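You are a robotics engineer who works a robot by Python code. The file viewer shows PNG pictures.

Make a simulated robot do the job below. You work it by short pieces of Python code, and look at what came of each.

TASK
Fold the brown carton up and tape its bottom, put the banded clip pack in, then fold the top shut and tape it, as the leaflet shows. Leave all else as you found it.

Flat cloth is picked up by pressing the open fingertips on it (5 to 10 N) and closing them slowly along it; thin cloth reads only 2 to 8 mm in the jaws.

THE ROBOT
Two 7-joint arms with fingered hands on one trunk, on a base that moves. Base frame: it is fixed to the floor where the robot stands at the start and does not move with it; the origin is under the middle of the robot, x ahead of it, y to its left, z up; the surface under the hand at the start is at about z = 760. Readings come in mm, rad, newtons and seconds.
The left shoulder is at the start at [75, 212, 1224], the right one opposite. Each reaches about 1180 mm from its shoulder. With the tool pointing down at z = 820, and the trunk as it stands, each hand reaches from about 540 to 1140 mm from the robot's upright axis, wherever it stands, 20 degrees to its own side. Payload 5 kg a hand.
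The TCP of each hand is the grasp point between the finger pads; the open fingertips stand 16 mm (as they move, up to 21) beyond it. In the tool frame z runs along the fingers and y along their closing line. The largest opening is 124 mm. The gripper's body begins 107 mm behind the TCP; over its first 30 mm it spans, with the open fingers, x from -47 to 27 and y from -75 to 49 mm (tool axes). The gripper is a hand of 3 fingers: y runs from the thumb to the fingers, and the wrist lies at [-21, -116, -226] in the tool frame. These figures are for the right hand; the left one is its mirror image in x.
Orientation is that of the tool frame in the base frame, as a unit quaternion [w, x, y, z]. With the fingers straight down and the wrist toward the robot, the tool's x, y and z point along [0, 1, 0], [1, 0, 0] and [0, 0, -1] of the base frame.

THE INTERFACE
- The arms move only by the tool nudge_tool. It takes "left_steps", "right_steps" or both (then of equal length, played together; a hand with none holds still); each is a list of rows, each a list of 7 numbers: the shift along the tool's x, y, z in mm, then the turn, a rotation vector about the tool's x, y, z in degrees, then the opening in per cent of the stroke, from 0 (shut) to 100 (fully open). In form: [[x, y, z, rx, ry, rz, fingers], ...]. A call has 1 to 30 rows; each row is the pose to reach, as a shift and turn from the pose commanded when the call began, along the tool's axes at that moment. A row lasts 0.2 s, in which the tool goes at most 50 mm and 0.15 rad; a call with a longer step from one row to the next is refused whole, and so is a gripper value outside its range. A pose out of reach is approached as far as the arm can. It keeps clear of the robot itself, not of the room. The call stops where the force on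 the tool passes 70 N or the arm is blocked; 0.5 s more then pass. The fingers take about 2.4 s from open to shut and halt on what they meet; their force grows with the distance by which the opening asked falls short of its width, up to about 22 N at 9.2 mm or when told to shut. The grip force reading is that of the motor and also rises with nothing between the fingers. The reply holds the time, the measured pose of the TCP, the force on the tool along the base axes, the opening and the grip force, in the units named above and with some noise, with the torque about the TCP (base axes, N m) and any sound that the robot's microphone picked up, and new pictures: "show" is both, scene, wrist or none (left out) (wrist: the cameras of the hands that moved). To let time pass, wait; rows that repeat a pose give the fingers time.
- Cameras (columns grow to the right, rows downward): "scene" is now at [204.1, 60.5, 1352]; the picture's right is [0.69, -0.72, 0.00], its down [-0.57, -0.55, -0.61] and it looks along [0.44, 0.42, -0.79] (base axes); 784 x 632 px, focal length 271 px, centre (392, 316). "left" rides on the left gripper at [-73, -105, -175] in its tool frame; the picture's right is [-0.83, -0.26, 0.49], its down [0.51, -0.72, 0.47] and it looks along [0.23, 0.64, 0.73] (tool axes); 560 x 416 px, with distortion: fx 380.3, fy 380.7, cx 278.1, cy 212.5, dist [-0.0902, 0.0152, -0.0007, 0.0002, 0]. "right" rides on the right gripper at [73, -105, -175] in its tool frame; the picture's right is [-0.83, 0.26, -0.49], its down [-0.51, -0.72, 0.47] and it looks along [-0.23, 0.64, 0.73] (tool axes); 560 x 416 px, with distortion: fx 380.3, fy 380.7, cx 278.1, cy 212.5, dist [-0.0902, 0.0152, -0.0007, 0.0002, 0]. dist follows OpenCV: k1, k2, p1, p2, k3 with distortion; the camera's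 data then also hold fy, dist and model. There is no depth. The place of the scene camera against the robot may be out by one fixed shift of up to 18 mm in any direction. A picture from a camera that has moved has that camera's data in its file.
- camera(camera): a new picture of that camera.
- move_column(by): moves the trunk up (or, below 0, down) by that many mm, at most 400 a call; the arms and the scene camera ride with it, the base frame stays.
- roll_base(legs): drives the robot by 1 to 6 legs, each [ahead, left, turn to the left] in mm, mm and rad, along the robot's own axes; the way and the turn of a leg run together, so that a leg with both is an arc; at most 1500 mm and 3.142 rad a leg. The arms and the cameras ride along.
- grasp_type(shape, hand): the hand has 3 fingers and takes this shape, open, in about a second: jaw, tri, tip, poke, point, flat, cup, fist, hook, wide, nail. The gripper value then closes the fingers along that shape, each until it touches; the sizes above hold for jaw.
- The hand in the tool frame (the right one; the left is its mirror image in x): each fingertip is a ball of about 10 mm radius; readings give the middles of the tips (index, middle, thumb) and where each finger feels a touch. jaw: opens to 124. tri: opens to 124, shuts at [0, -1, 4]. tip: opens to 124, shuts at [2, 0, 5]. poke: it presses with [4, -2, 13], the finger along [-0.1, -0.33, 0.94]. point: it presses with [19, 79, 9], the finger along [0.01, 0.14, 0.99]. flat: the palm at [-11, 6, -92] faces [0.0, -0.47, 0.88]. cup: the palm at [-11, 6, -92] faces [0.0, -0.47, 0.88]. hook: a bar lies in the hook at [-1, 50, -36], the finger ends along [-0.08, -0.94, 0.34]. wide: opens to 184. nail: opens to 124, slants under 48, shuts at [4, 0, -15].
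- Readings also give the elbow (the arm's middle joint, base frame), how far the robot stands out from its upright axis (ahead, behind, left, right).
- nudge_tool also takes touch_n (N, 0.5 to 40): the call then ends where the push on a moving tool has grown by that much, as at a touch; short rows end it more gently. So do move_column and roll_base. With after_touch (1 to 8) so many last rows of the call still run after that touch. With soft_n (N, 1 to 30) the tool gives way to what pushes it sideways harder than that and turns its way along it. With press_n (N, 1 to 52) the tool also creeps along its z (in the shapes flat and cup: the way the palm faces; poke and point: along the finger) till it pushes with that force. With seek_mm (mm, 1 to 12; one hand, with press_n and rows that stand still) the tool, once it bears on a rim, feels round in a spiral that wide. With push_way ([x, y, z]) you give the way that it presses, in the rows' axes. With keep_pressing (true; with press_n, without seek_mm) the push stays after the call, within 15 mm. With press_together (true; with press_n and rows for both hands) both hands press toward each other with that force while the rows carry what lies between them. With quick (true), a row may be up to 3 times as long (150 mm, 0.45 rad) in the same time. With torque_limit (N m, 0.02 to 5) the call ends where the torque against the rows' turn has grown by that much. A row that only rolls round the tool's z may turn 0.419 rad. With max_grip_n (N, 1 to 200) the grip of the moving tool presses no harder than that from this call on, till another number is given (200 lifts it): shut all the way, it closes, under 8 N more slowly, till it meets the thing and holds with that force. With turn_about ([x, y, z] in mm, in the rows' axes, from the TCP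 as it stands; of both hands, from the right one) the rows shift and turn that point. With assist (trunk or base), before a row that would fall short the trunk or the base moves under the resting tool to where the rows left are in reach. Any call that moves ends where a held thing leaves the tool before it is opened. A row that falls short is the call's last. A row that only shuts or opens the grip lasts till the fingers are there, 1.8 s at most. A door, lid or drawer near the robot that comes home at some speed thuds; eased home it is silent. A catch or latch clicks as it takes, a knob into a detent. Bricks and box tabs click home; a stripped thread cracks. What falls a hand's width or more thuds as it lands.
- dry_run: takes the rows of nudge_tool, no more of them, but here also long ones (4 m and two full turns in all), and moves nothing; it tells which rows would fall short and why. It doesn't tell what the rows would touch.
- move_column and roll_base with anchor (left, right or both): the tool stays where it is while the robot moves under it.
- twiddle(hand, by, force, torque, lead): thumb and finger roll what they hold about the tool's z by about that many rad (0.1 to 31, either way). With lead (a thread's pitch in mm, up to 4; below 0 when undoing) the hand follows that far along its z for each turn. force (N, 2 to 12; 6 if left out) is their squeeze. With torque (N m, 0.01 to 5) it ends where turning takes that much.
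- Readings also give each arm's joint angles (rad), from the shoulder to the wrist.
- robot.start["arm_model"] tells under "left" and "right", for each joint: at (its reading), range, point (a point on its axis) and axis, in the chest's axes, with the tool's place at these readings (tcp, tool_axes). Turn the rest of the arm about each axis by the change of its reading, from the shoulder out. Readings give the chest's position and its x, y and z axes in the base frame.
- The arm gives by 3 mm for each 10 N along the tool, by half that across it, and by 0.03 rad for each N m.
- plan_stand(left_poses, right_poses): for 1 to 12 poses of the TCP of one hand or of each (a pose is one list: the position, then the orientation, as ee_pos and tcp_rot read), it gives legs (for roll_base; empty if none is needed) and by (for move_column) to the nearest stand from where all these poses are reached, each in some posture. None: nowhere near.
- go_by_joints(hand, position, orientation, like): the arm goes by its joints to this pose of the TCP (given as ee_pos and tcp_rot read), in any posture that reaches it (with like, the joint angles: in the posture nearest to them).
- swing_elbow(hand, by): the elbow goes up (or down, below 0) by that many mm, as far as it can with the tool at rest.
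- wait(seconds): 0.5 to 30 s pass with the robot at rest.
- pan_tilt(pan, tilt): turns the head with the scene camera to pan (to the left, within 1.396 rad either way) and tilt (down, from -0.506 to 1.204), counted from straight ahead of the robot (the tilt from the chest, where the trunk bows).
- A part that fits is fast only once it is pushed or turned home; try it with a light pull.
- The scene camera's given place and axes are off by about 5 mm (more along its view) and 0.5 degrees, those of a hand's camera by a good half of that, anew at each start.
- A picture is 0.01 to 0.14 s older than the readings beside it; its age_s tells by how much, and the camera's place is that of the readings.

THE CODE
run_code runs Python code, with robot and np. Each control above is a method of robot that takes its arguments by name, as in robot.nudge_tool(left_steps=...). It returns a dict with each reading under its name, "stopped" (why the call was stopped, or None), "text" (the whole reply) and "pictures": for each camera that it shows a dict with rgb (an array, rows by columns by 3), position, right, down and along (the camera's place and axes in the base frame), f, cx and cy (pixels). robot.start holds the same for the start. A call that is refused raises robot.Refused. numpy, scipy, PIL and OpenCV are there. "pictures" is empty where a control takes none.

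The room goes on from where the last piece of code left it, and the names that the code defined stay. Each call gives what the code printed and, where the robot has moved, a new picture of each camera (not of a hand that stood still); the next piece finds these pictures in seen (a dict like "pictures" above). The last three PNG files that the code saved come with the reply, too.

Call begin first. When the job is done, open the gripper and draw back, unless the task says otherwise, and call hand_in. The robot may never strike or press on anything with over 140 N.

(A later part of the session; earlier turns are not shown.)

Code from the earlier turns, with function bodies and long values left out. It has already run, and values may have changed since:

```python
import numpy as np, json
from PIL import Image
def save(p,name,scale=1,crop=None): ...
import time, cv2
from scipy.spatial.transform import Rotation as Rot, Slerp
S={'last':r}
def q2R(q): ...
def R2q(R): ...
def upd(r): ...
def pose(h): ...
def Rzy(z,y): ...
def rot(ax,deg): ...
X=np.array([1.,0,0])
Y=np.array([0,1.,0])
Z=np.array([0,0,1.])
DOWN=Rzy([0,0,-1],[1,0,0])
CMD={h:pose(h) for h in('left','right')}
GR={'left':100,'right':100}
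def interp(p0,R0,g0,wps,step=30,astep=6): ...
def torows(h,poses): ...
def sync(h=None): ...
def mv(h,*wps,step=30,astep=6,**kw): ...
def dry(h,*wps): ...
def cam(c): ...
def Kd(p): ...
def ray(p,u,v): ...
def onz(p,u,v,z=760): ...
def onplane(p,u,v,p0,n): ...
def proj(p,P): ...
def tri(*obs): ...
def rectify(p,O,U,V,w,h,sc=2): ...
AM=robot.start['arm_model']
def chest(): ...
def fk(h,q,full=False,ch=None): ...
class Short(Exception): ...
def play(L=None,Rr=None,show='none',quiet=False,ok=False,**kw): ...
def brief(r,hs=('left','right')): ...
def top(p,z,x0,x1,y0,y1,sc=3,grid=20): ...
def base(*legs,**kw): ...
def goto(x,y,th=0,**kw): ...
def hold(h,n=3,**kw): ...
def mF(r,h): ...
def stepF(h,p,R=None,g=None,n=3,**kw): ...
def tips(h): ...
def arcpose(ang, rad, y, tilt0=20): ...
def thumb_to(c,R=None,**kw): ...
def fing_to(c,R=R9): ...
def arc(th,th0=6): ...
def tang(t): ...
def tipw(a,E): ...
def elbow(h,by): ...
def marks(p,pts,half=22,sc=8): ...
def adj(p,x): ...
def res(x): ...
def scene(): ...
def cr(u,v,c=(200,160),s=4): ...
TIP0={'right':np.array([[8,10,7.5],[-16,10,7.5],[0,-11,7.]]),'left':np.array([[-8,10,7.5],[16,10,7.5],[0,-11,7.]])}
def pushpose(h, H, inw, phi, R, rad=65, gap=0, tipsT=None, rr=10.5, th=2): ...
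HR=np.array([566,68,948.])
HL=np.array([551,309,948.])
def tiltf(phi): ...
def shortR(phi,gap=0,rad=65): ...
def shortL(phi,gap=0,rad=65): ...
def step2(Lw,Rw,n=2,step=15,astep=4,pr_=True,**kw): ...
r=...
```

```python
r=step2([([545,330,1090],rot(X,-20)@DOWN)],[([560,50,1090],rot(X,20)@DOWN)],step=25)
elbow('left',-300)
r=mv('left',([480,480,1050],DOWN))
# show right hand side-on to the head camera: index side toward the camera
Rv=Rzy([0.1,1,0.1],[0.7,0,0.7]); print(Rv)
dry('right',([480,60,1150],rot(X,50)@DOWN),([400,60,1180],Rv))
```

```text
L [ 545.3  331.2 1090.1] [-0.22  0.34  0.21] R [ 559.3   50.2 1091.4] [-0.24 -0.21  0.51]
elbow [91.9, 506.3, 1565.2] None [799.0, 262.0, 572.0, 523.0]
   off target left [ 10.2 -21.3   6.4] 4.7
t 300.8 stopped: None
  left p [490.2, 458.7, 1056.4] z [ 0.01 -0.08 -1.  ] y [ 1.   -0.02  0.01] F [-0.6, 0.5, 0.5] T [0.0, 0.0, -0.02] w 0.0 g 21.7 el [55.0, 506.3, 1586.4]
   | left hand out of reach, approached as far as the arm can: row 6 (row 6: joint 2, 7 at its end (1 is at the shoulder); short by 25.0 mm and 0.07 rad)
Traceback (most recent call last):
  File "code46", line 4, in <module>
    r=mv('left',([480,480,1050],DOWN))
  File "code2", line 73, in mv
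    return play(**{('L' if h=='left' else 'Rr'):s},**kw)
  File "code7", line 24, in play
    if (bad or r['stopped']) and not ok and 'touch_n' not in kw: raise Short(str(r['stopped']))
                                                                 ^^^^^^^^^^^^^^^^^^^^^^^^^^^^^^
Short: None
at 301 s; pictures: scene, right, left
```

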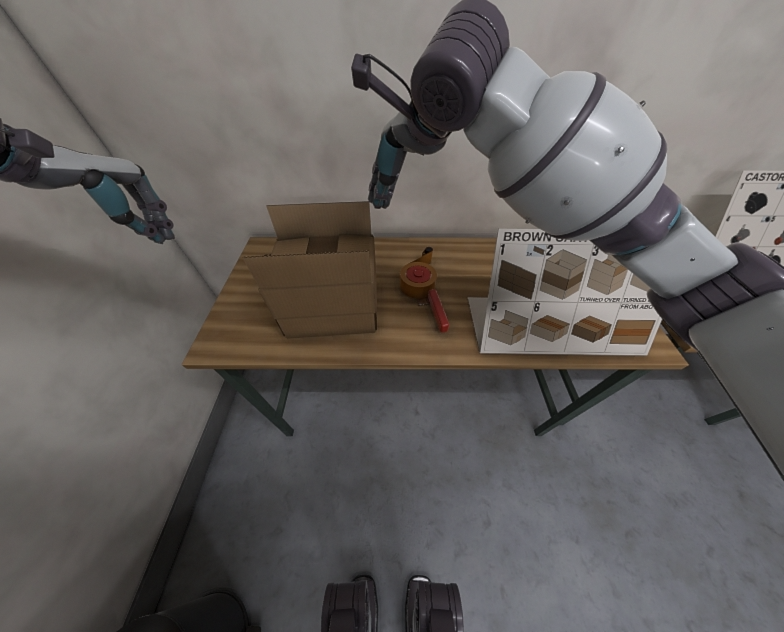

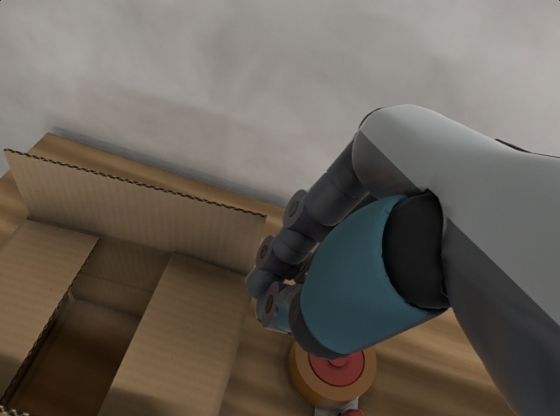

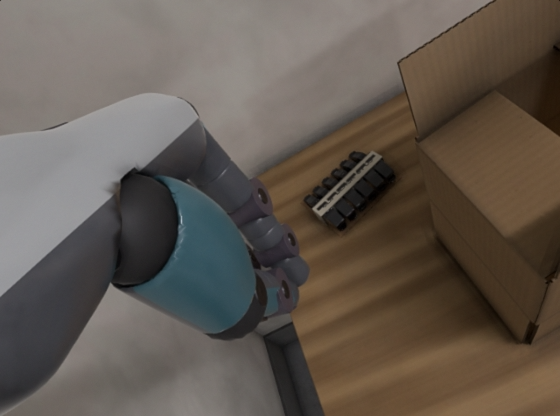

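```python
def qnow(h): return np.array(S['last'][h+'_joint angles'],float)
def rodr(a,t):
    K=np.array([[0,-a[2],a[1]],[a[2],0,-a[0]],[-a[1],a[0],0]]); return np.eye(3)+np.sin(t)*K+(1-np.cos(t))*K@K
_A={h:[np.array(a)/np.linalg.norm(a) for a in AM[h]['axis']] for h in AM}; _P={h:np.array(AM[h]['point']) for h in AM}
def fk(h,q,full=False,ch=None):
    m=AM[h]; R=np.eye(3); t=np.zeros(3); pts=[]; axs=[]
    for i in range(7):
        a=_A[h][i]; p=_P[h][i]; pts.append(R@p+t); axs.append(R@a)
        Ri=rodr(a,q[i]-m['at'][i]); t=R@(p-Ri@p)+t; R=R@Ri
    P=R@np.array(m['tcp'])+t; RT=R@np.array(m['tool_axes']).T
    c,C=ch or chest()
    if full: return c+C@P,C@RT,c+np.array(pts)@C.T,np.array(axs)@C.T
    return c+C@P,C@RT
def ik(h,p,R,q0,ch=None,it=80,cen=0.0,mar=0.03):
    rg=np.array(AM[h]['range']); q=np.clip(np.array(q0,float),rg[:,0]+mar,rg[:,1]-mar); ch=ch or chest()
    mid=rg.mean(1); hw=(rg[:,1]-rg[:,0])/2
    for k in range(it):
        P,RT,pts,ax=fk(h,q,True,ch)
        e=np.concatenate([(np.array(p)-P)/300,Rot.from_matrix(R@RT.T).as_rotvec()])
        if np.linalg.norm(e)<1e-3 and (cen==0 or k>it-15): break
        J=np.vstack([np.cross(ax,P-pts).T/300,ax.T]); Ji=J.T@np.linalg.inv(J@J.T+2e-3*np.eye(6))
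        dq=Ji@e
        if cen and k<it-15: u=(q-mid)/hw; dq+=(np.eye(7)-np.linalg.pinv(J)@J)@(-cen*u**3)
        dq*=min(1,0.35/max(1e-9,abs(dq).max())); q=np.clip(q+dq,rg[:,0]+mar,rg[:,1]-mar)
    return q,np.linalg.norm(e)
def margin(h,q):
    rg=np.array(AM[h]['range']); return np.minimum(q-rg[:,0],rg[:,1]-q)
def postures(h,p,R,n=40,ch=None,show=True):
    rg=np.array(AM[h]['range']); rs=np.random.RandomState(1); out=[]
    for i in range(n):
        q,e=ik(h,p,R,rs.uniform(rg[:,0],rg[:,1]),ch,cen=0.6)
        if e<5e-3 and all(abs(q-o).max()>0.35 for o in out): out.append(q)
    out.sort(key=lambda q:-margin(h,q).min())
    if show:
        for q in out[:8]: print(q,'margin',round(margin(h,q).min(),2),'elbow',fk(h,q,True,ch)[2][3].round())
    return out
def jpath(h,q1,q0=None):
    q0=qnow(h) if q0 is None else q0
    for t in np.linspace(0,1,9):
        P,R,pts,_=fk(h,q0+(q1-q0)*t,True); print('   tcp',P.round(),'wrist',pts[5].round(),'elbow',pts[3].round())
print(qnow('left'),qnow('right'))
o=postures('left',[460,520,1080],DOWN)
jpath('left',o[0])
```

```text
[ 0.15  2.55 -0.24  2.01 -0.44  0.08  2.99] [ 1.69  0.54 -0.96  1.95  0.89 -1.54  1.27]
[ 1.27  1.52 -0.59  2.01  1.32 -1.19  0.51] margin 0.5 elbow [ -57.  708. 1219.]
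[ 0.43  1.72  0.13  2.01  1.41 -0.99  0.55] margin 0.5 elbow [ -68.  703. 1302.]
[ 0.46  1.94 -0.06  2.01 -1.61  0.75 -2.56] margin 0.44 elbow [ -67.  677. 1400.]
[ 1.38  1.53 -0.7   2.01 -1.81  1.18 -2.63] margin 0.37 elbow [ -58.  708. 1223.]
[ 2.03 -0.34  1.37  2.01 -0.97 -1.78 -1.55] margin 0.06 elbow [ 355.  106. 1224.]
   tcp [ 491.  459. 1056.] wrist [ 374.  500. 1278.] elbow [  56.  504. 1587.]
   tcp [ 521.  502. 1116.] wrist [ 347.  539. 1299.] elbow [  -4.  553. 1568.]
   tcp [ 534.  557. 1164.] wrist [ 324.  569. 1308.] elbow [ -56.  597. 1534.]
   tcp [ 530.  614. 1188.] wrist [ 307.  590. 1308.] elbow [ -96.  634. 1488.]
   tcp [ 516.  656. 1184.] wrist [ 298.  601. 1302.] elbow [-121.  665. 1433.]
   tcp [ 500.  670. 1157.] wrist [ 298.  601. 1296.] elbow [-129.  687. 1374.]
   tcp [ 486.  649. 1120.] wrist [ 308.  592. 1292.] elbow [-121.  702. 1316.]
   tcp [ 474.  595. 1091.] wrist [ 324.  571. 1294.] elbow [ -96.  709. 1263.]
   tcp [ 460.  520. 1080.] wrist [ 344.  541. 1306.] elbow [ -57.  708. 1219.]
at 301 s; pictures: none, as the robot has not moved
```

```python
print(S['last']['right_elbow'])
r=goto(-200,-35)
def gj(h,p,R,like=None):
    kw={} if like is None else dict(like=[float(v) for v in like])
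    r=upd(robot.go_by_joints(hand=h,position=[float(v) for v in p],orientation=R2q(R),**kw)); sync(h); brief(r,[h]); print('   q',qnow(h),r['stands out']); return r
q,e=ik('left',[440,470,1060],DOWN,[0.6,1.0,0.2,2.0,1.0,-1.4,0.4]); print(q,e); jpath('left',q)
r=gj('left',[440,470,1060],DOWN,q)
```

```text
[294.3, -413.3, 1094.0]
base [-199.6, -31.2, -0.003] None
[ 0.8   1.14  0.12  2.02  1.1  -1.54  0.36] 0.0009317129408182272
   tcp [ 473.  405. 1058.] wrist [ 356.  445. 1280.] elbow [  39.  449. 1589.]
   tcp [ 523.  413. 1108.] wrist [ 345.  463. 1282.] elbow [  -4.  513. 1551.]
   tcp [ 555.  447. 1158.] wrist [ 336.  477. 1284.] elbow [ -41.  567. 1497.]
   tcp [ 565.  498. 1189.] wrist [ 329.  487. 1284.] elbow [ -70.  609. 1433.]
   tcp [ 554.  546. 1191.] wrist [ 324.  494. 1285.] elbow [ -88.  639. 1359.]
   tcp [ 532.  573. 1164.] wrist [ 321.  497. 1285.] elbow [ -93.  654. 1280.]
   tcp [ 503.  567. 1123.] wrist [ 320.  498. 1285.] elbow [ -86.  655. 1201.]
   tcp [ 473.  529. 1083.] wrist [ 321.  496. 1285.] elbow [ -65.  642. 1124.]
   tcp [ 440.  470. 1060.] wrist [ 324.  491. 1286.] elbow [ -33.  615. 1055.]
t 308.8 stopped: None
  left p [440.4, 469.8, 1059.7] z [ 0.  0. -1.] y [ 1. -0.  0.] F [1.3, 0.1, -0.1] T [0.02, 0.02, 0.01] w 0.0 g 21.7 el [-37.8, 615.8, 1054.0]
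   q [ 0.79  1.15  0.12  2.02  1.11 -1.53  0.36] [800.0, 262.0, 741.0, 523.0]
at 309 s; pictures: scene, right, left
```

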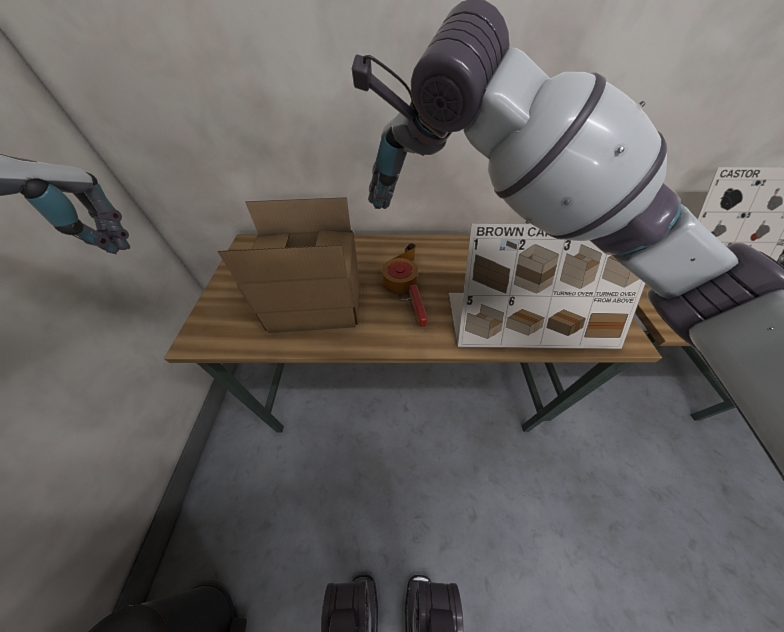

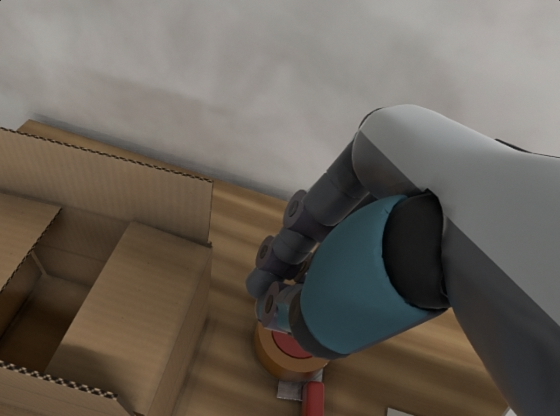

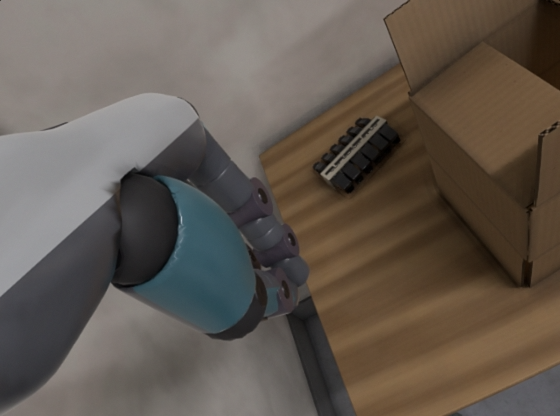

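```python
r=mv('right',([520,20,1150],DOWN),quiet=True)
RL=Rzy([-0.35,-0.92,-0.15],[0.94,-0.35,0])
dry('left',([450,330,1130],RL),([520,215,1130],RL))
r=mv('left',([450,400,1130],rot(X,-40)@DOWN),([480,300,1130],RL),([540,200,1135],RL))
def shape(h,s):
    r=upd(robot.grasp_type(shape=s,hand=h)); GR[h]=100; return r
def grip(h,g,n=4,**kw):
    p,R=CMD[h]; return play(**{('L' if h=='left' else 'Rr'):[(p,R,g)]*n},quiet=True,**kw)
def sideview():
    p,R=pose('right'); im=rectify(cam('left'),p+R@np.array([0,-130,-190.]),R[:,1],R[:,2],280,230,1.5).copy()
    for y in range(-120,141,20):
        for z in range(-180,40,20): cv2.circle(im,(int((y+130)*1.5),int((z+190)*1.5)),2 if y==0 or z==0 else 1,(0,255,255),-1)
    return im
ims=[]
for s,gs in (('hook',(100,50,0)),('cup',(100,40,0)),('fist',(100,0))):
    shape('right',s)
    for g in gs:
        r=grip('right',g,3); r=hold('right',4); print(s,g,r['right_fingertips'],r['right_width'],r['right_grip_force']); ims.append(sideview())
shape('right','jaw'); grip('right',17); ims.append(sideview())
Image.fromarray(np.vstack([np.hstack(ims[i:i+3]) for i in (0,3,6)])).save('a.png')
```

```text
every row is in reach
left fingertips at the last pose, as now bent (base frame): [[523.0, 208.0, 1139.0], [522.0, 214.0, 1114.0], [515.0, 215.0, 1130.0]]
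t 315.0 stopped: None
  left p [541.1, 201.3, 1135.2] z [-0.35 -0.92 -0.15] y [ 0.94 -0.35 -0.01] F [0.3, -0.3, -0.3] T [0.04, 0.0, -0.04] w 0.0 g 22.0 el [142.9, 414.6, 905.6]
hook 100 [[11.6, 42.2, -20.5], [-13.8, 47.1, -12.5], [62.0, 59.3, -51.4]] 39.9 0.1
hook 50 [[11.5, 15.1, -40.2], [-14.0, 16.0, -33.2], [62.9, 58.6, -51.6]] 19.8 0.1
hook 0 [[11.1, 2.2, -73.0], [-13.6, 1.6, -71.0], [49.4, 65.2, -54.1]] 0.2 22.2
cup 100 [[25.7, 121.8, -34.5], [-13.2, 134.9, -29.7], [67.1, 49.8, -43.4]] 59.2 0.0
cup 40 [[21.2, 100.4, -12.9], [-13.5, 111.6, -5.9], [67.5, 50.2, -42.6]] 24.6 0.1
cup 0 [[11.0, 15.7, -5.6], [-14.0, 16.6, 2.5], [60.1, 54.4, -44.6]] 0.1 0.9
fist 100 [[8.3, -6.1, -69.9], [-14.0, -8.1, -68.6], [26.6, 19.6, -22.8]] 0.1 0.0
fist 0 [[8.3, -6.1, -69.9], [-14.0, -8.1, -68.6], [26.6, 19.6, -22.8]] 0.1 0.0
at 342 s; pictures: scene, right, left, a.png
```

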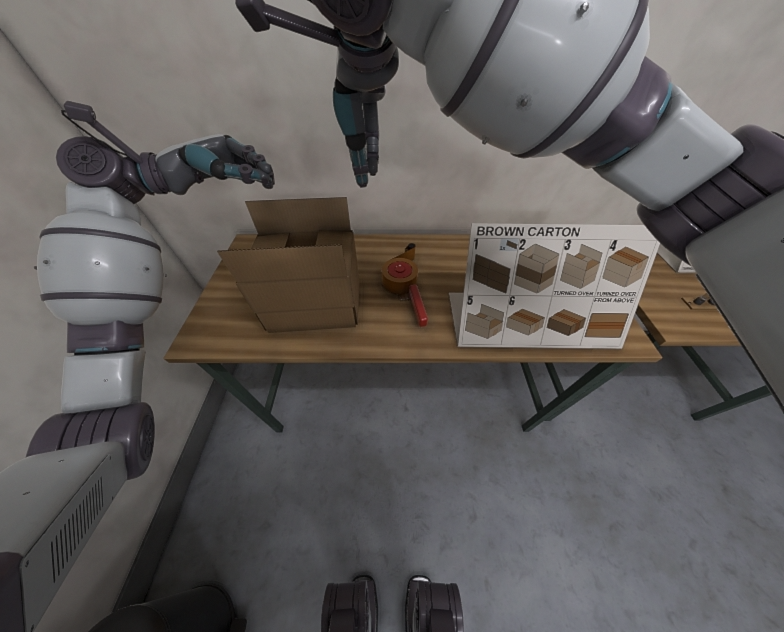

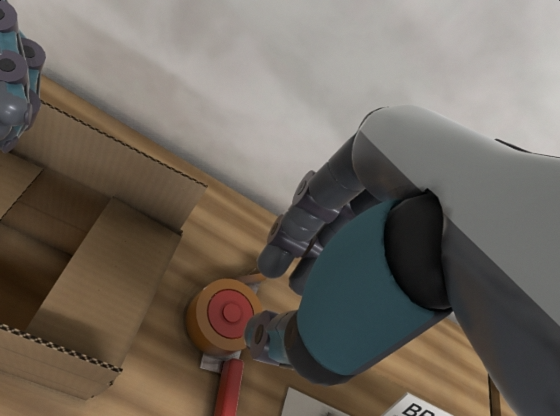

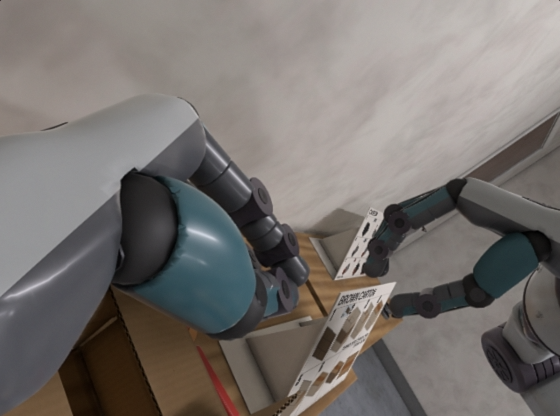

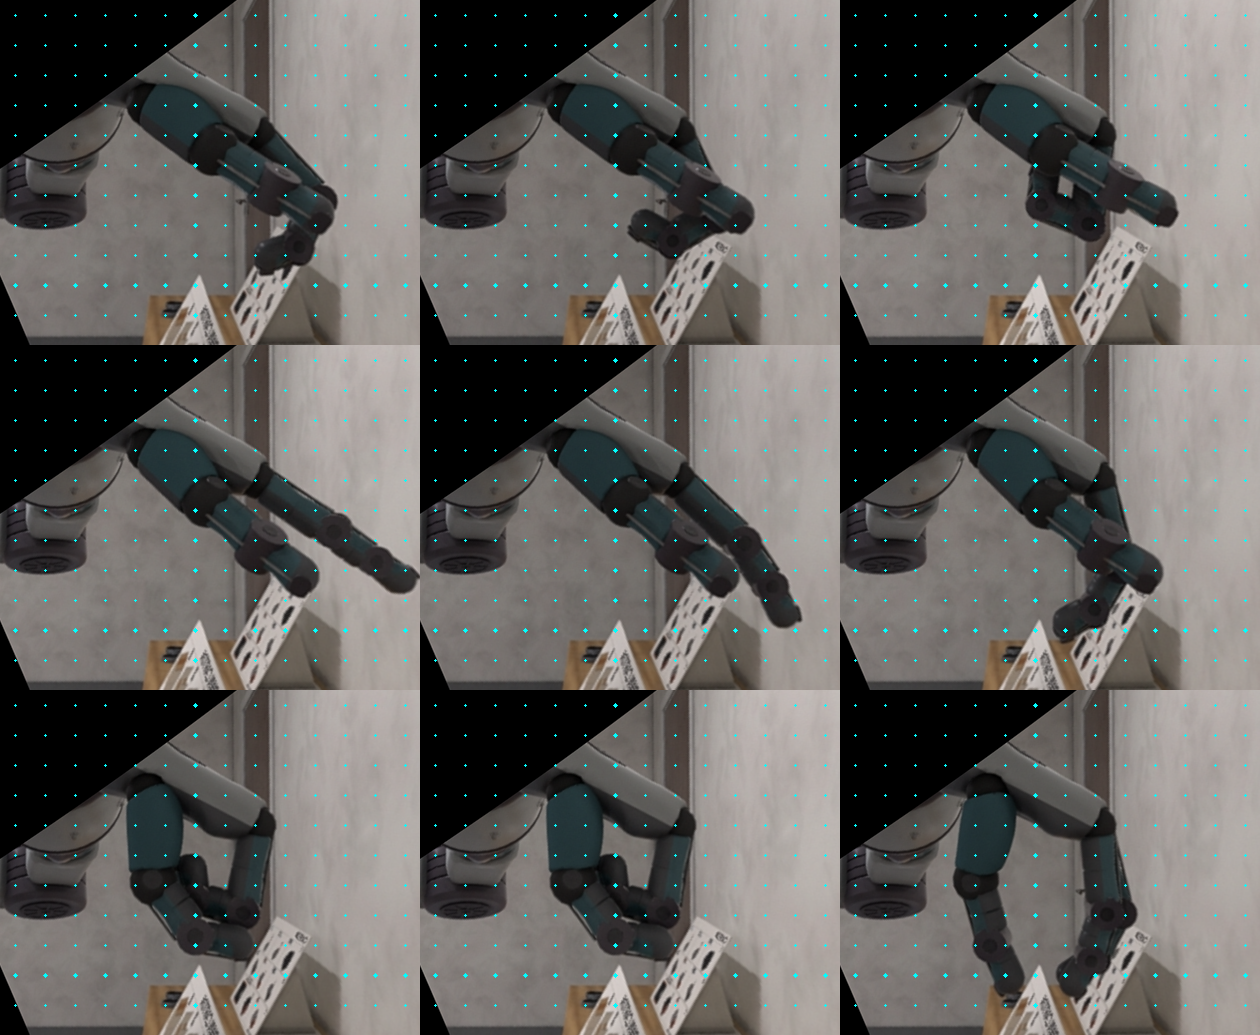

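```python
r=mv('right',([540,-130,1150],DOWN),quiet=True)
r=mv('left',([480,300,1140],RL),([450,400,1130],rot(X,-40)@DOWN),([470,400,1100],DOWN,45),quiet=True)
ps=scene(); save(ps,'a.png',5,crop=(200,180,400,350))
Image.fromarray(top(ps,1037,400,720,0,400,2)).save('b.png')
```

```text
at 348 s; pictures: scene, right, left, a.png, b.png
```

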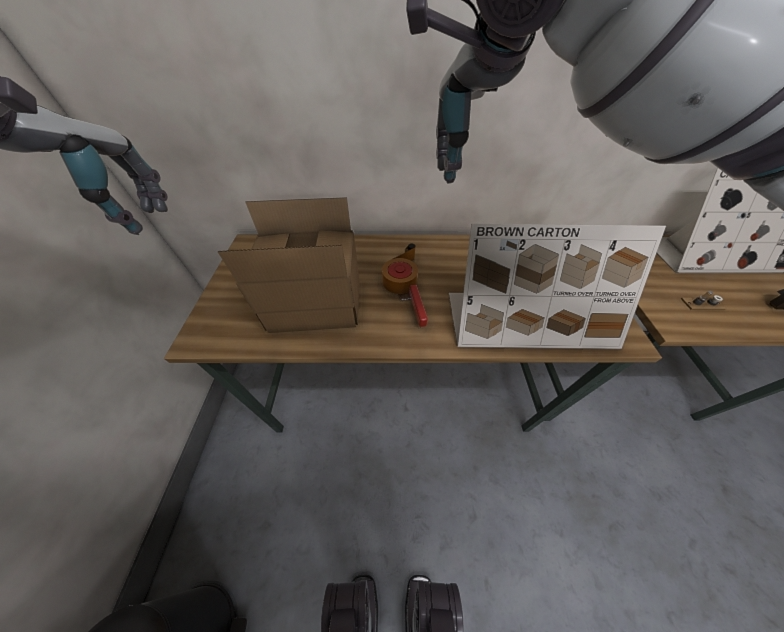

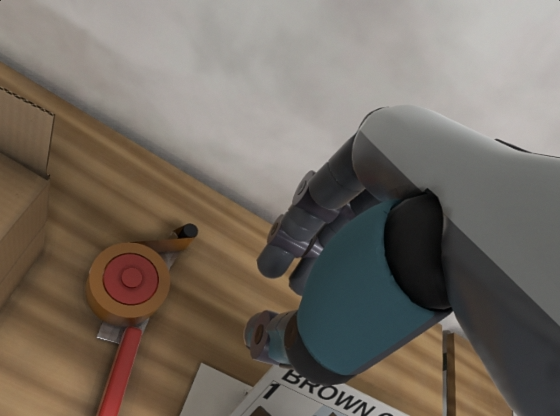

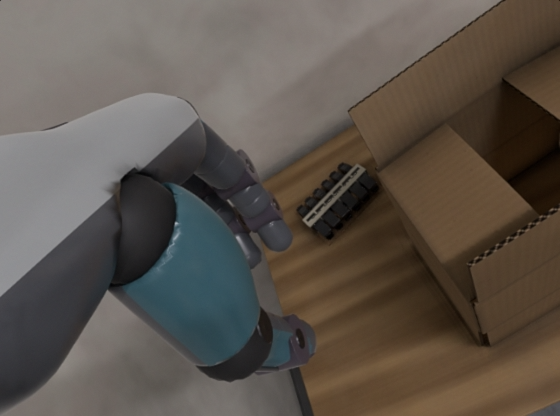

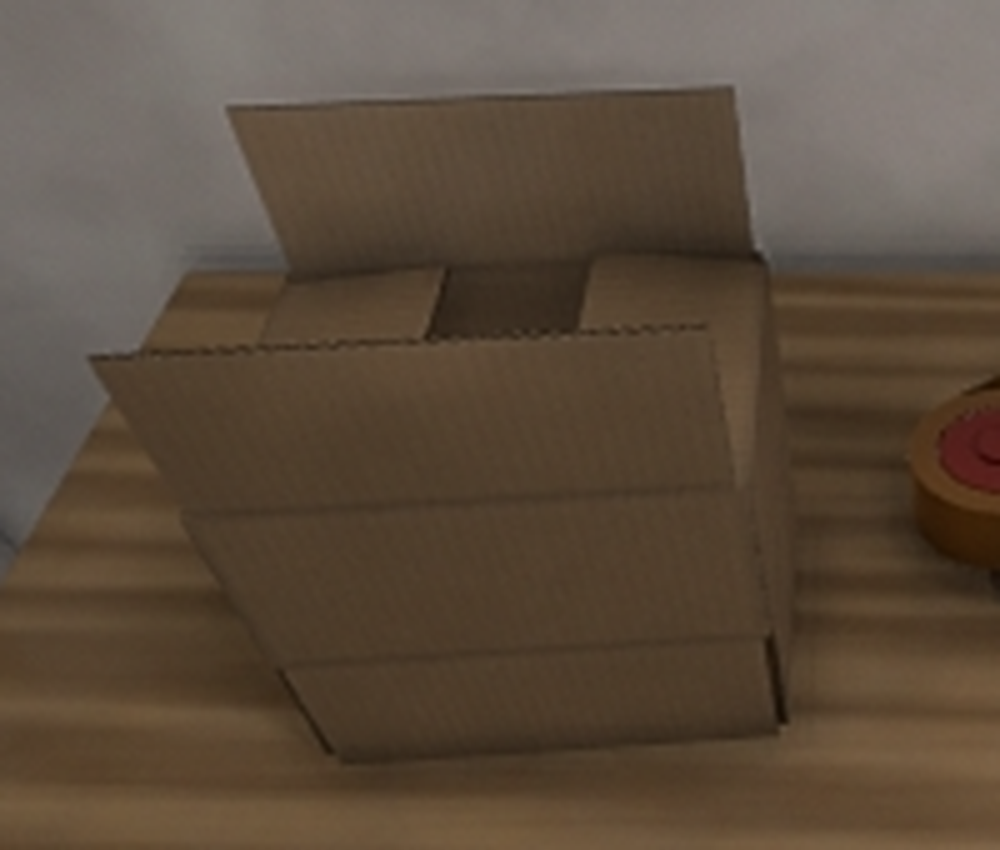

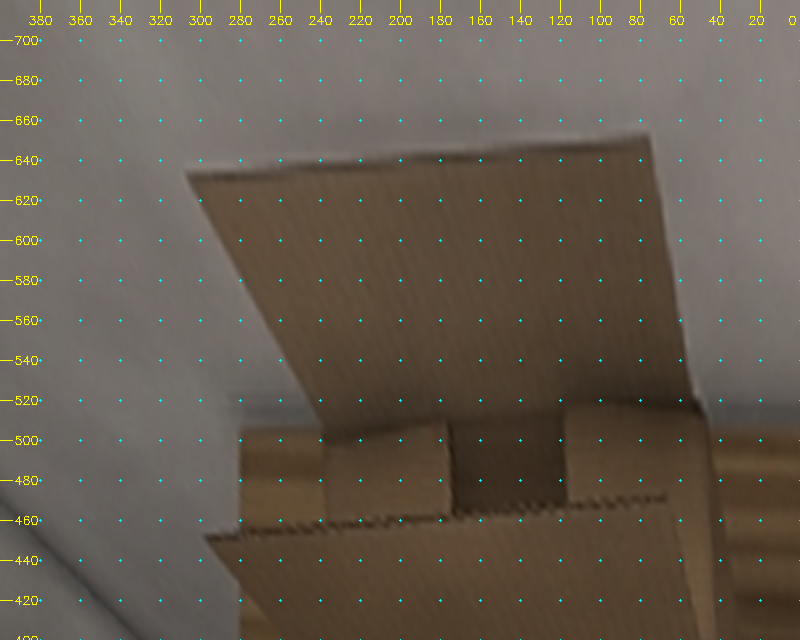

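```python
Rp=rot(Z,4.7)@DOWN; pp=np.array([462,182,1017.])
C0=np.array([544.5,189,0]); C1=np.array([532,200,0.])
def turnw(t):
    Q=rot(Z,-94.7*t); return (C0+(C1-C0)*t+Q@(pp-C0),Q@Rp)
dry('left',(pp+[0,0,70],Rp),(pp,Rp),turnw(0.5),turnw(1))
r=mv('left',(pp+[0,0,70],Rp,35),(pp,Rp,35),step=25,quiet=True)
r=grip('left',0,6,max_grip_n=15); brief(r,['left'])
r=mv('left',*[turnw(t) for t in np.linspace(0.05,1,20)],step=10,astep=3,show='wrist')
save(scene(),'a.png',5,crop=(200,180,400,350))
```

```text
every row is in reach
left fingertips at the last pose, as now bent (base frame): [[524.0, 246.0, 1012.0], [548.0, 246.0, 1012.0], [532.0, 321.0, 1013.0]]
t 354.4 stopped: None
  left p [462.2, 181.7, 1018.2] z [ 0. -0. -1.] y [1.   0.08 0.  ] F [0.0, 0.0, -0.1] T [0.01, -0.01, -0.02] w 0.1 g 15.1 el [137.6, 543.6, 1065.6]
   | left_mean force: [0.1, -0.02, 0.11]
   | left_touch: [[-7.3, 2.3, 5.5], [14.7, 1.4, 5.1], [-0.2, -2.5, 3.9]]
   | right_mean force: [0.15, 0.07, 0.14]
t 363.1 stopped: None
  left p [532.2, 285.0, 1017.5] z [ 0. -0. -1.] y [ 0.01 -1.    0.  ] F [-0.6, -0.1, 3.1] T [0.0, 0.04, 0.09] w 0.2 g 14.5 el [164.1, 532.8, 1084.4]
   | left_touch: [[-9.6, 3.1, 4.5], [13.4, -0.4, 4.5], [0.5, -1.9, 3.2]]
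at 363 s; pictures: scene, left, a.png
```

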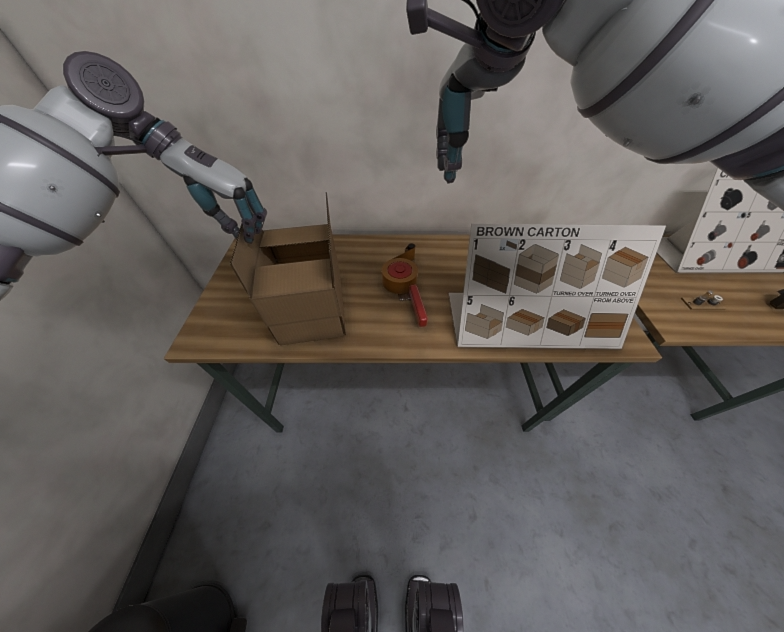

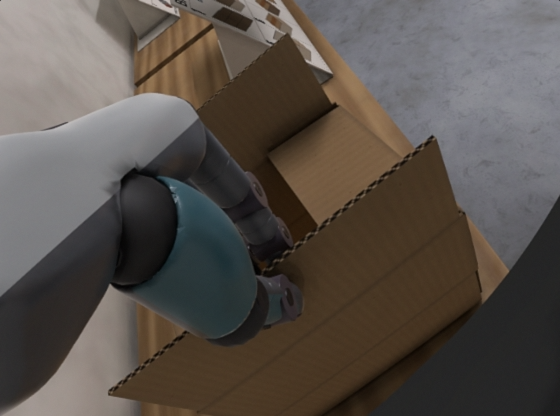

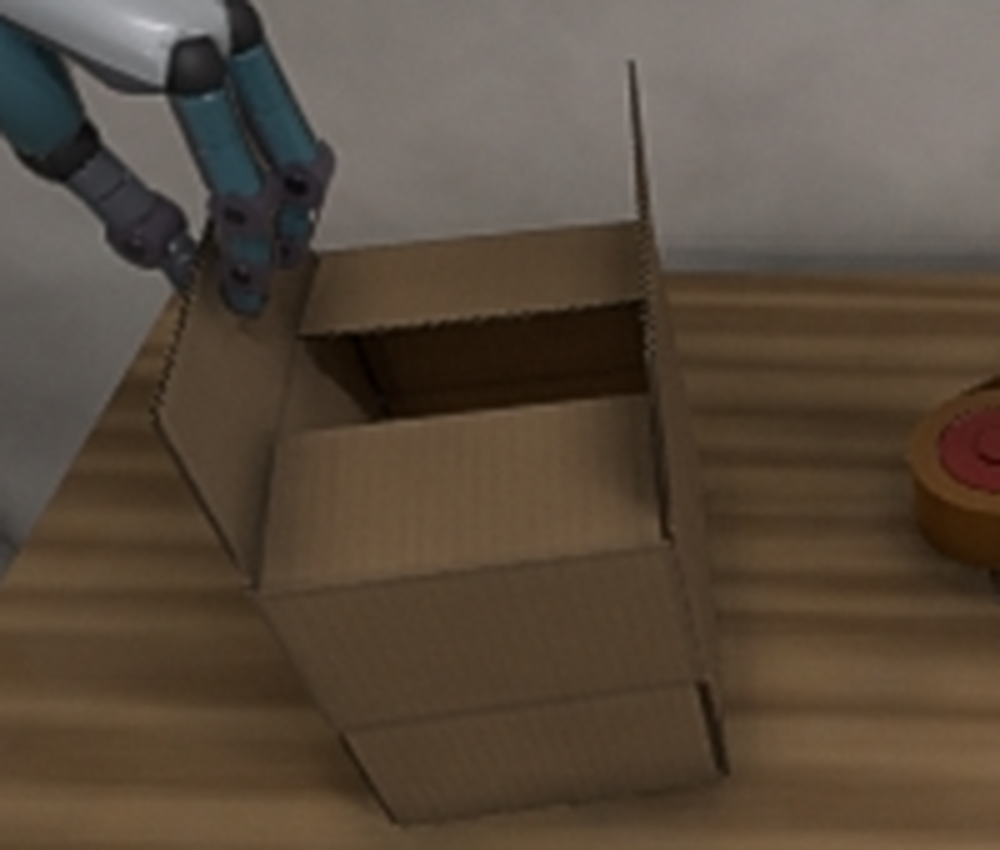

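```python
p,R=CMD['left']
r=stepF('left',p+[0,0,2.5],n=2)
r=stepF('left',p+[4,0,2.5],rot(Z,-6)@R,n=3)
ps=scene(); Image.fromarray(top(ps,950,360,720,40,360,2)).save('b.png')
```

```text
[ 532.6  283.9 1018.6] F [-0.26 -0.17 -0.41] T [0.0, -0.02, 0.01] w 0.4 g 15.1 | oF [ 0.12  0.43 -0.31] left_touch: [[-9.5, 3.4, 4.8], [14.5, -0.7, 3.8], [1.4, -2.1, 2.5]]
[ 535.3  283.2 1020.8] F [ 0.31 -0.29 -0.89] T [0.01, -0.03, 0.03] w 0.4 g 14.8 | oF [-0.05 -0.13 -0.17] left_touch: [[-9.0, 3.0, 5.3], [14.7, 0.6, 4.6], [1.0, -1.5, 2.7]]
at 365 s; pictures: scene, left, b.png
```

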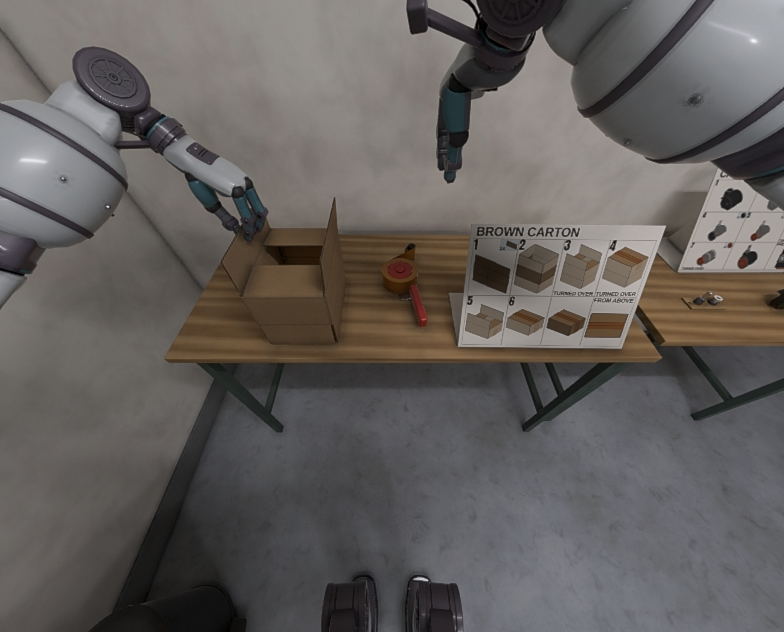

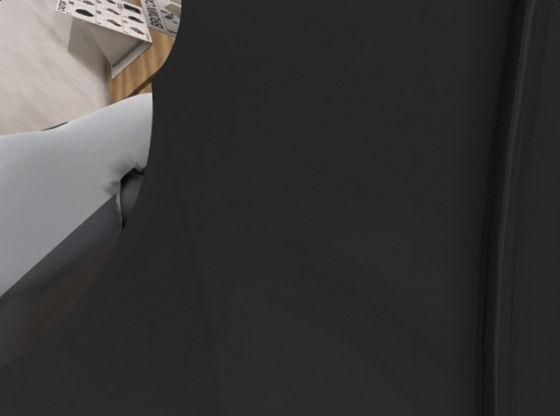

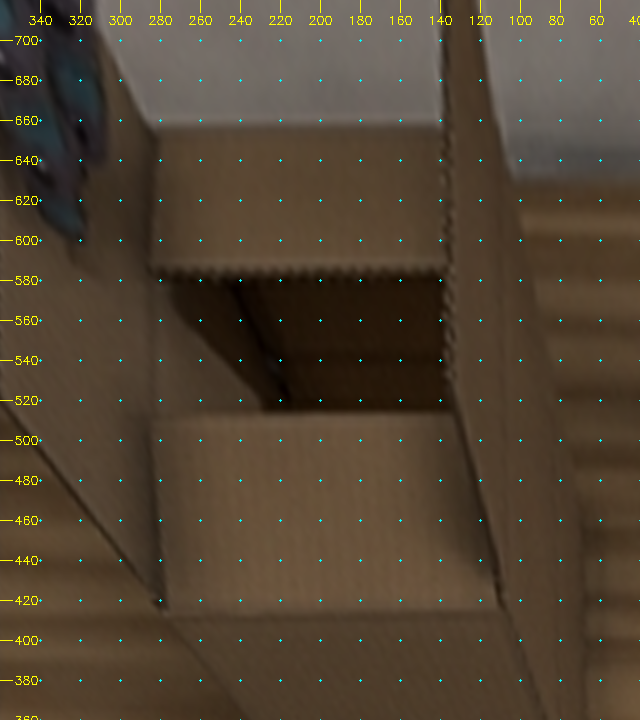

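```python
p,R=CMD['left']
r=stepF('left',p+[0,0,-2],g=25,n=4,max_grip_n=200)
r=mv('left',(p+[0,0,65],R,25),([538,350,1085],rot(X,-25)@rot(Z,-40)@DOWN,0),([538,360,1060],rot(X,-35)@DOWN,0),quiet=True)
LH=np.array([542,279,953.]); RH=np.array([528,111,953.])
def longL(phi,gap=0,rad=62): return pushpose('left',LH,-Y,phi,rot(X,-35)@DOWN,rad,gap)
def longR(phi,gap=0,rad=62): return pushpose('right',RH,Y,phi,rot(X,35)@DOWN,rad,gap)
print(longL(90,rad=46)[0],longR(90,rad=46)[0])
r=mv('right',([530,0,1120],rot(X,35)@DOWN,0),(*longR(-8,25),0))
r=mv('left',(*longL(0,20),0)); print(r['stands out'])
ps=scene(); save(ps,'a.png',5,crop=(200,180,400,350))
```

```text
[ 536.2  283.  1018.1] F [0.02 0.01 0.04] T [-0.03, 0.0, -0.02] w 30.8 g 0.1 | oF [0.08 0.12 0.04]
[542.   224.88 980.82] [528.   165.12 980.82]
   off target right [ 3.1  -2.64  0.41] 0.4
t 373.5 stopped: None
  right p [531.1, 51.7, 1011.4] z [-0.    0.57 -0.82] y [ 1. -0. -0.] F [0.1, 0.1, 0.1] T [0.0, 0.01, 0.0] w 0.1 g 22.3 el [249.9, -481.6, 1050.2]
t 374.5 stopped: None
  left p [541.3, 322.3, 1017.8] z [-0.   -0.58 -0.82] y [ 1.  0. -0.] F [-0.9, -0.1, -0.6] T [-0.01, 0.01, -0.01] w 0.1 g 22.5 el [15.7, 625.7, 1113.6]
[800.0, 263.0, 744.0, 538.0]
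at 375 s; pictures: scene, right, left, a.png
```

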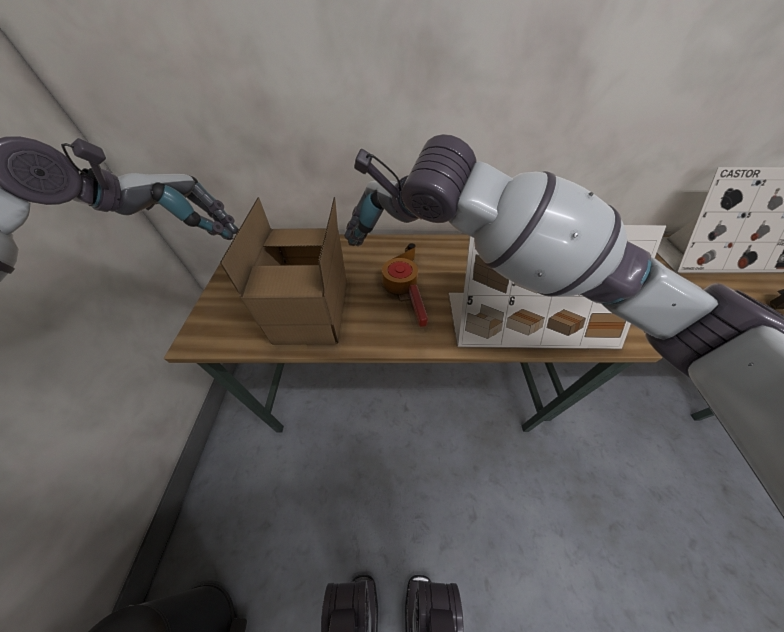

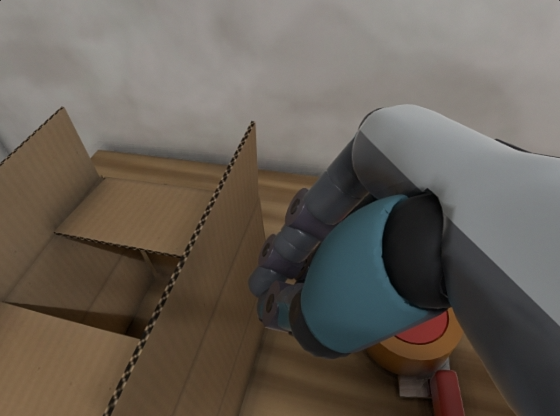

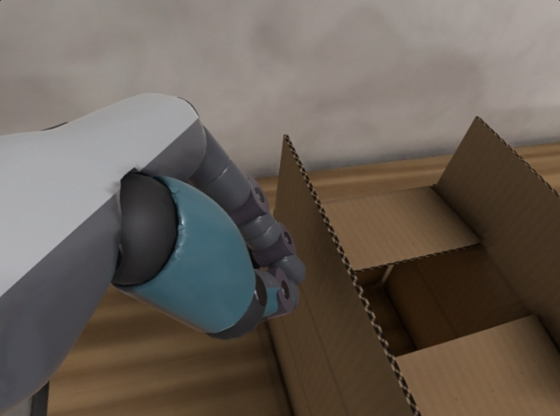

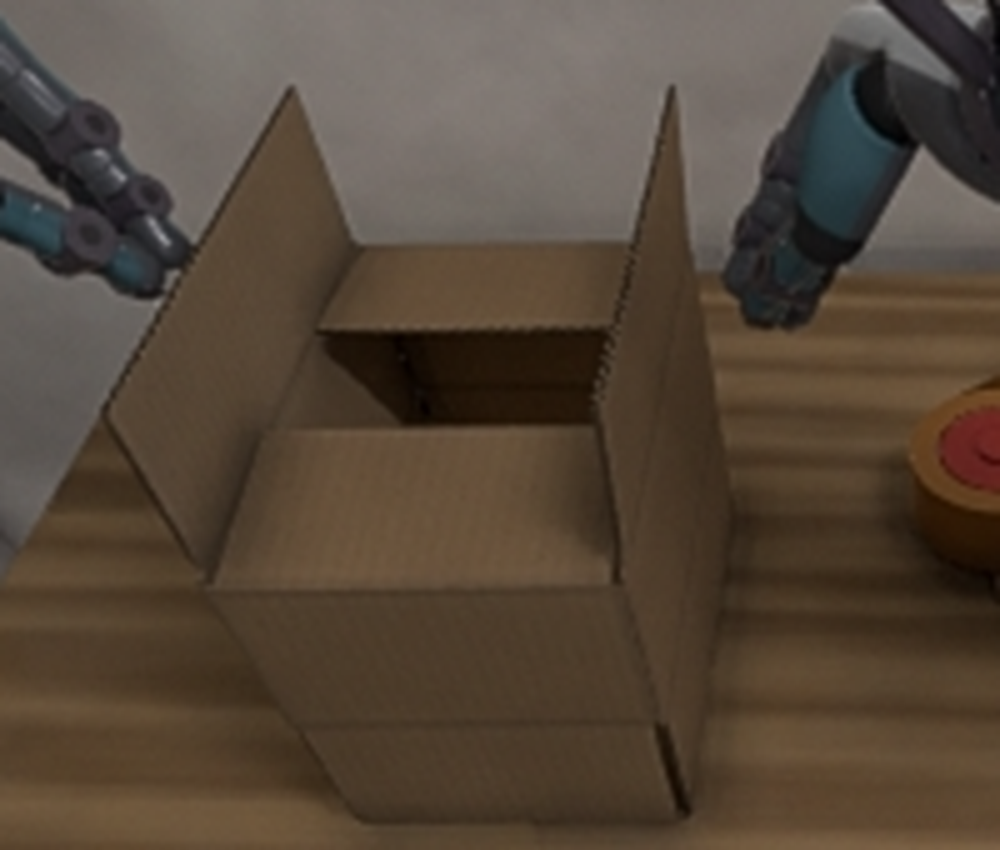

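```python
r=step2([longL(0,6)],[longR(-8,6)])
for f in (0,8,16,26,38,50,62,72,80):
    rad=np.interp(f,[0,50,80],[62,58,47])
    print(f,end=' '); r=step2([longL(f,rad=rad)],[longR(f-8*max(0,1-f/50),rad=rad)])
    if max(np.linalg.norm(mF(r,h)) for h in('left','right'))>11: break
save(scene(),'a.png',5,crop=(200,180,400,350))
```

```text
L [ 541.1  310.5 1017. ] [ 0.31 -0.06 -0.22] R [ 527.1   75.4 1012.5] [0.01 0.11 0.01]
0 L [ 540.7  303.9 1017.2] [ 0.33  0.59 -0.34] R [ 527.1   78.4 1014.4] [-0.31  0.04  0.17]
8 L [ 541.7  295.1 1017.2] [ 0.13  1.71 -0.84] R [ 527.5   87.9 1017.7] [-0.18 -1.58 -0.66]
16 L [ 543.5  287.3 1017.1] [0.08 3.86 0.07] R [ 528.9   97.4 1016.4] [-0.46 -4.35 -0.38]
26 L [ 541.9  276.8 1016.7] [ 0.48  5.8  -0.03] R [ 528.5  109.5 1015.9] [-0.58 -5.47 -0.1 ]
38 L [ 542.2  268.8 1015.8] [ 1.24 20.32  3.8 ] R [ 529.   119.2 1014.9] [ -1.57 -20.38   3.57]
at 379 s; pictures: scene, right, left, a.png
```

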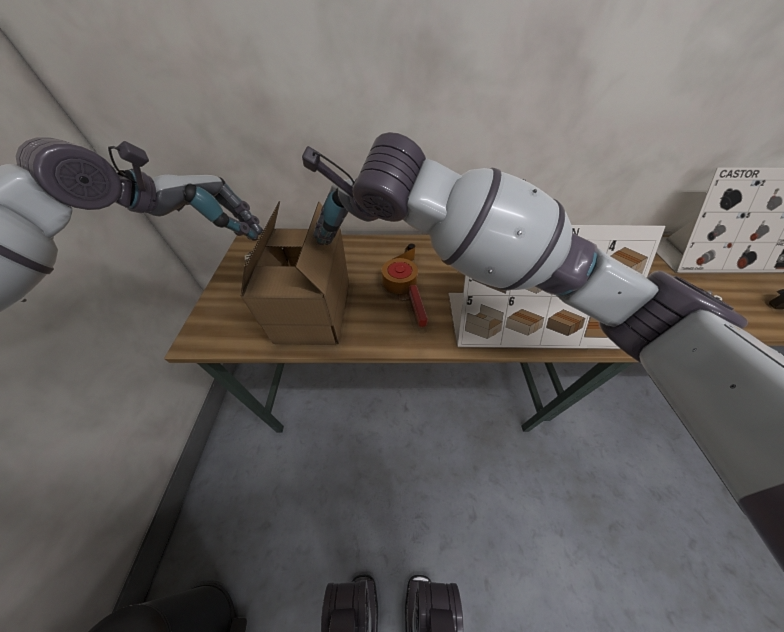

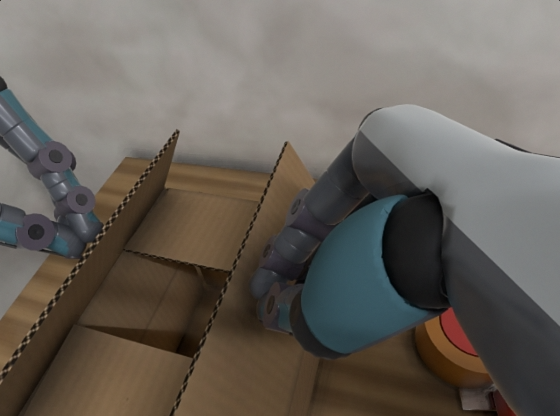

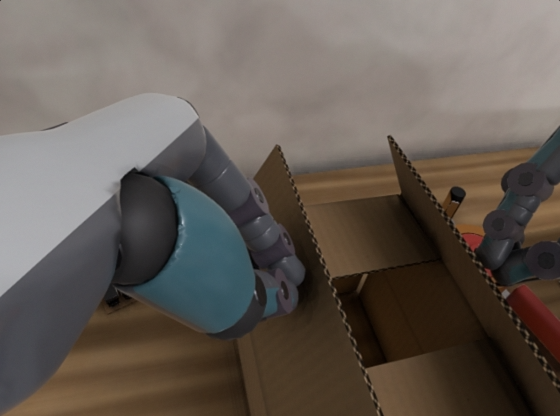

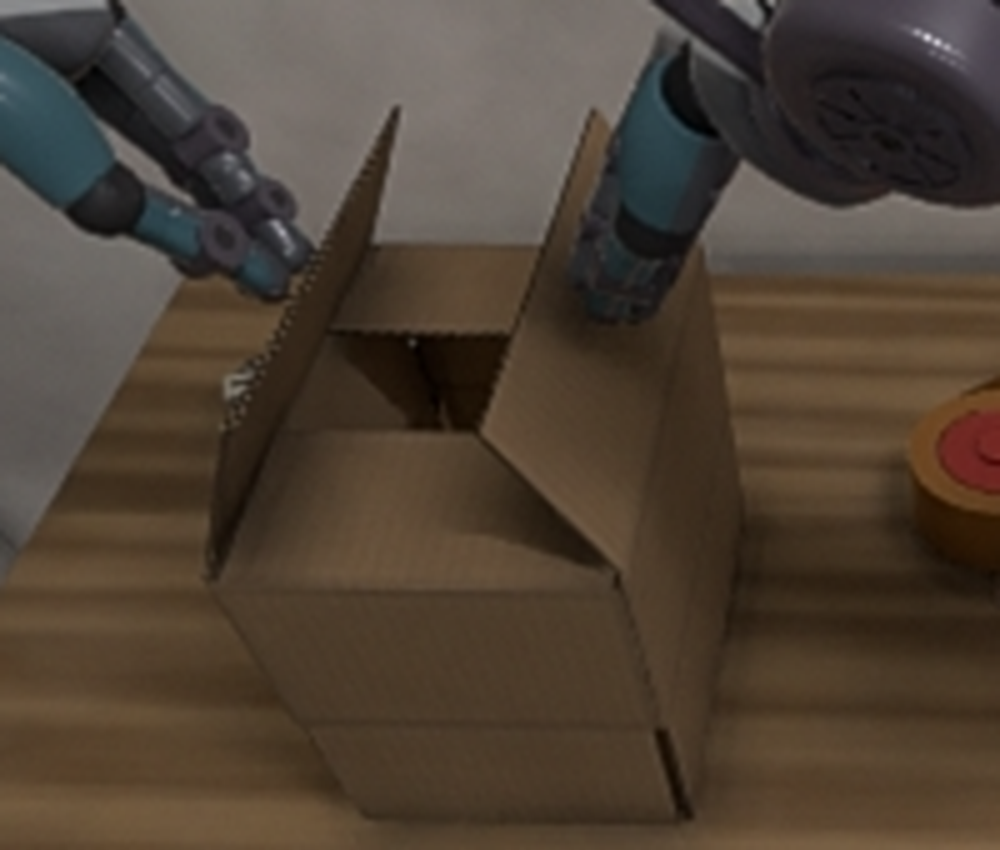

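```python
for f in (26,14,4,-4):
    print(f,end=' '); r=step2([longL(f)],[longR(f-4)],n=1)
r=step2([([540,340,1090],rot(X,-25)@DOWN,60)],[([530,10,1110],rot(X,20)@DOWN)],step=25)
r=mv('right',([540,-130,1150],DOWN),quiet=True)
r=mv('left',([535,200,1090],DOWN,100),quiet=True); hold('left',4)
save(scene(),'a.png',5,crop=(200,180,400,350))
```

```text
26 L [ 542.8  275.9 1018.7] [0.6 3.1 0.7] R [ 526.8  111.6 1019.7] [-0.2 -3.2  0.2]
14 L [ 542.1  289.  1019.2] [ 0.7  1.  -0.7] R [ 528.1   99.  1020.1] [ 0.  -1.6  0.6]
4 L [ 542.4  298.2 1017.7] [ 0.1 -0.9  0.4] R [ 527.6   88.2 1018.3] [-0.4 -0.7 -0.6]
-4 L [ 543.   307.1 1017.3] [-0.1  0.7 -0.4] R [ 528.3   78.  1014.3] [ 0.7 -0.3 -0.4]
L [ 540.7  340.2 1090.7] [ 0.3   0.44 -0.15] R [ 528.1    8.9 1108.8] [ 0.2  -0.49  0.37]
at 389 s; pictures: scene, right, left, a.png
```

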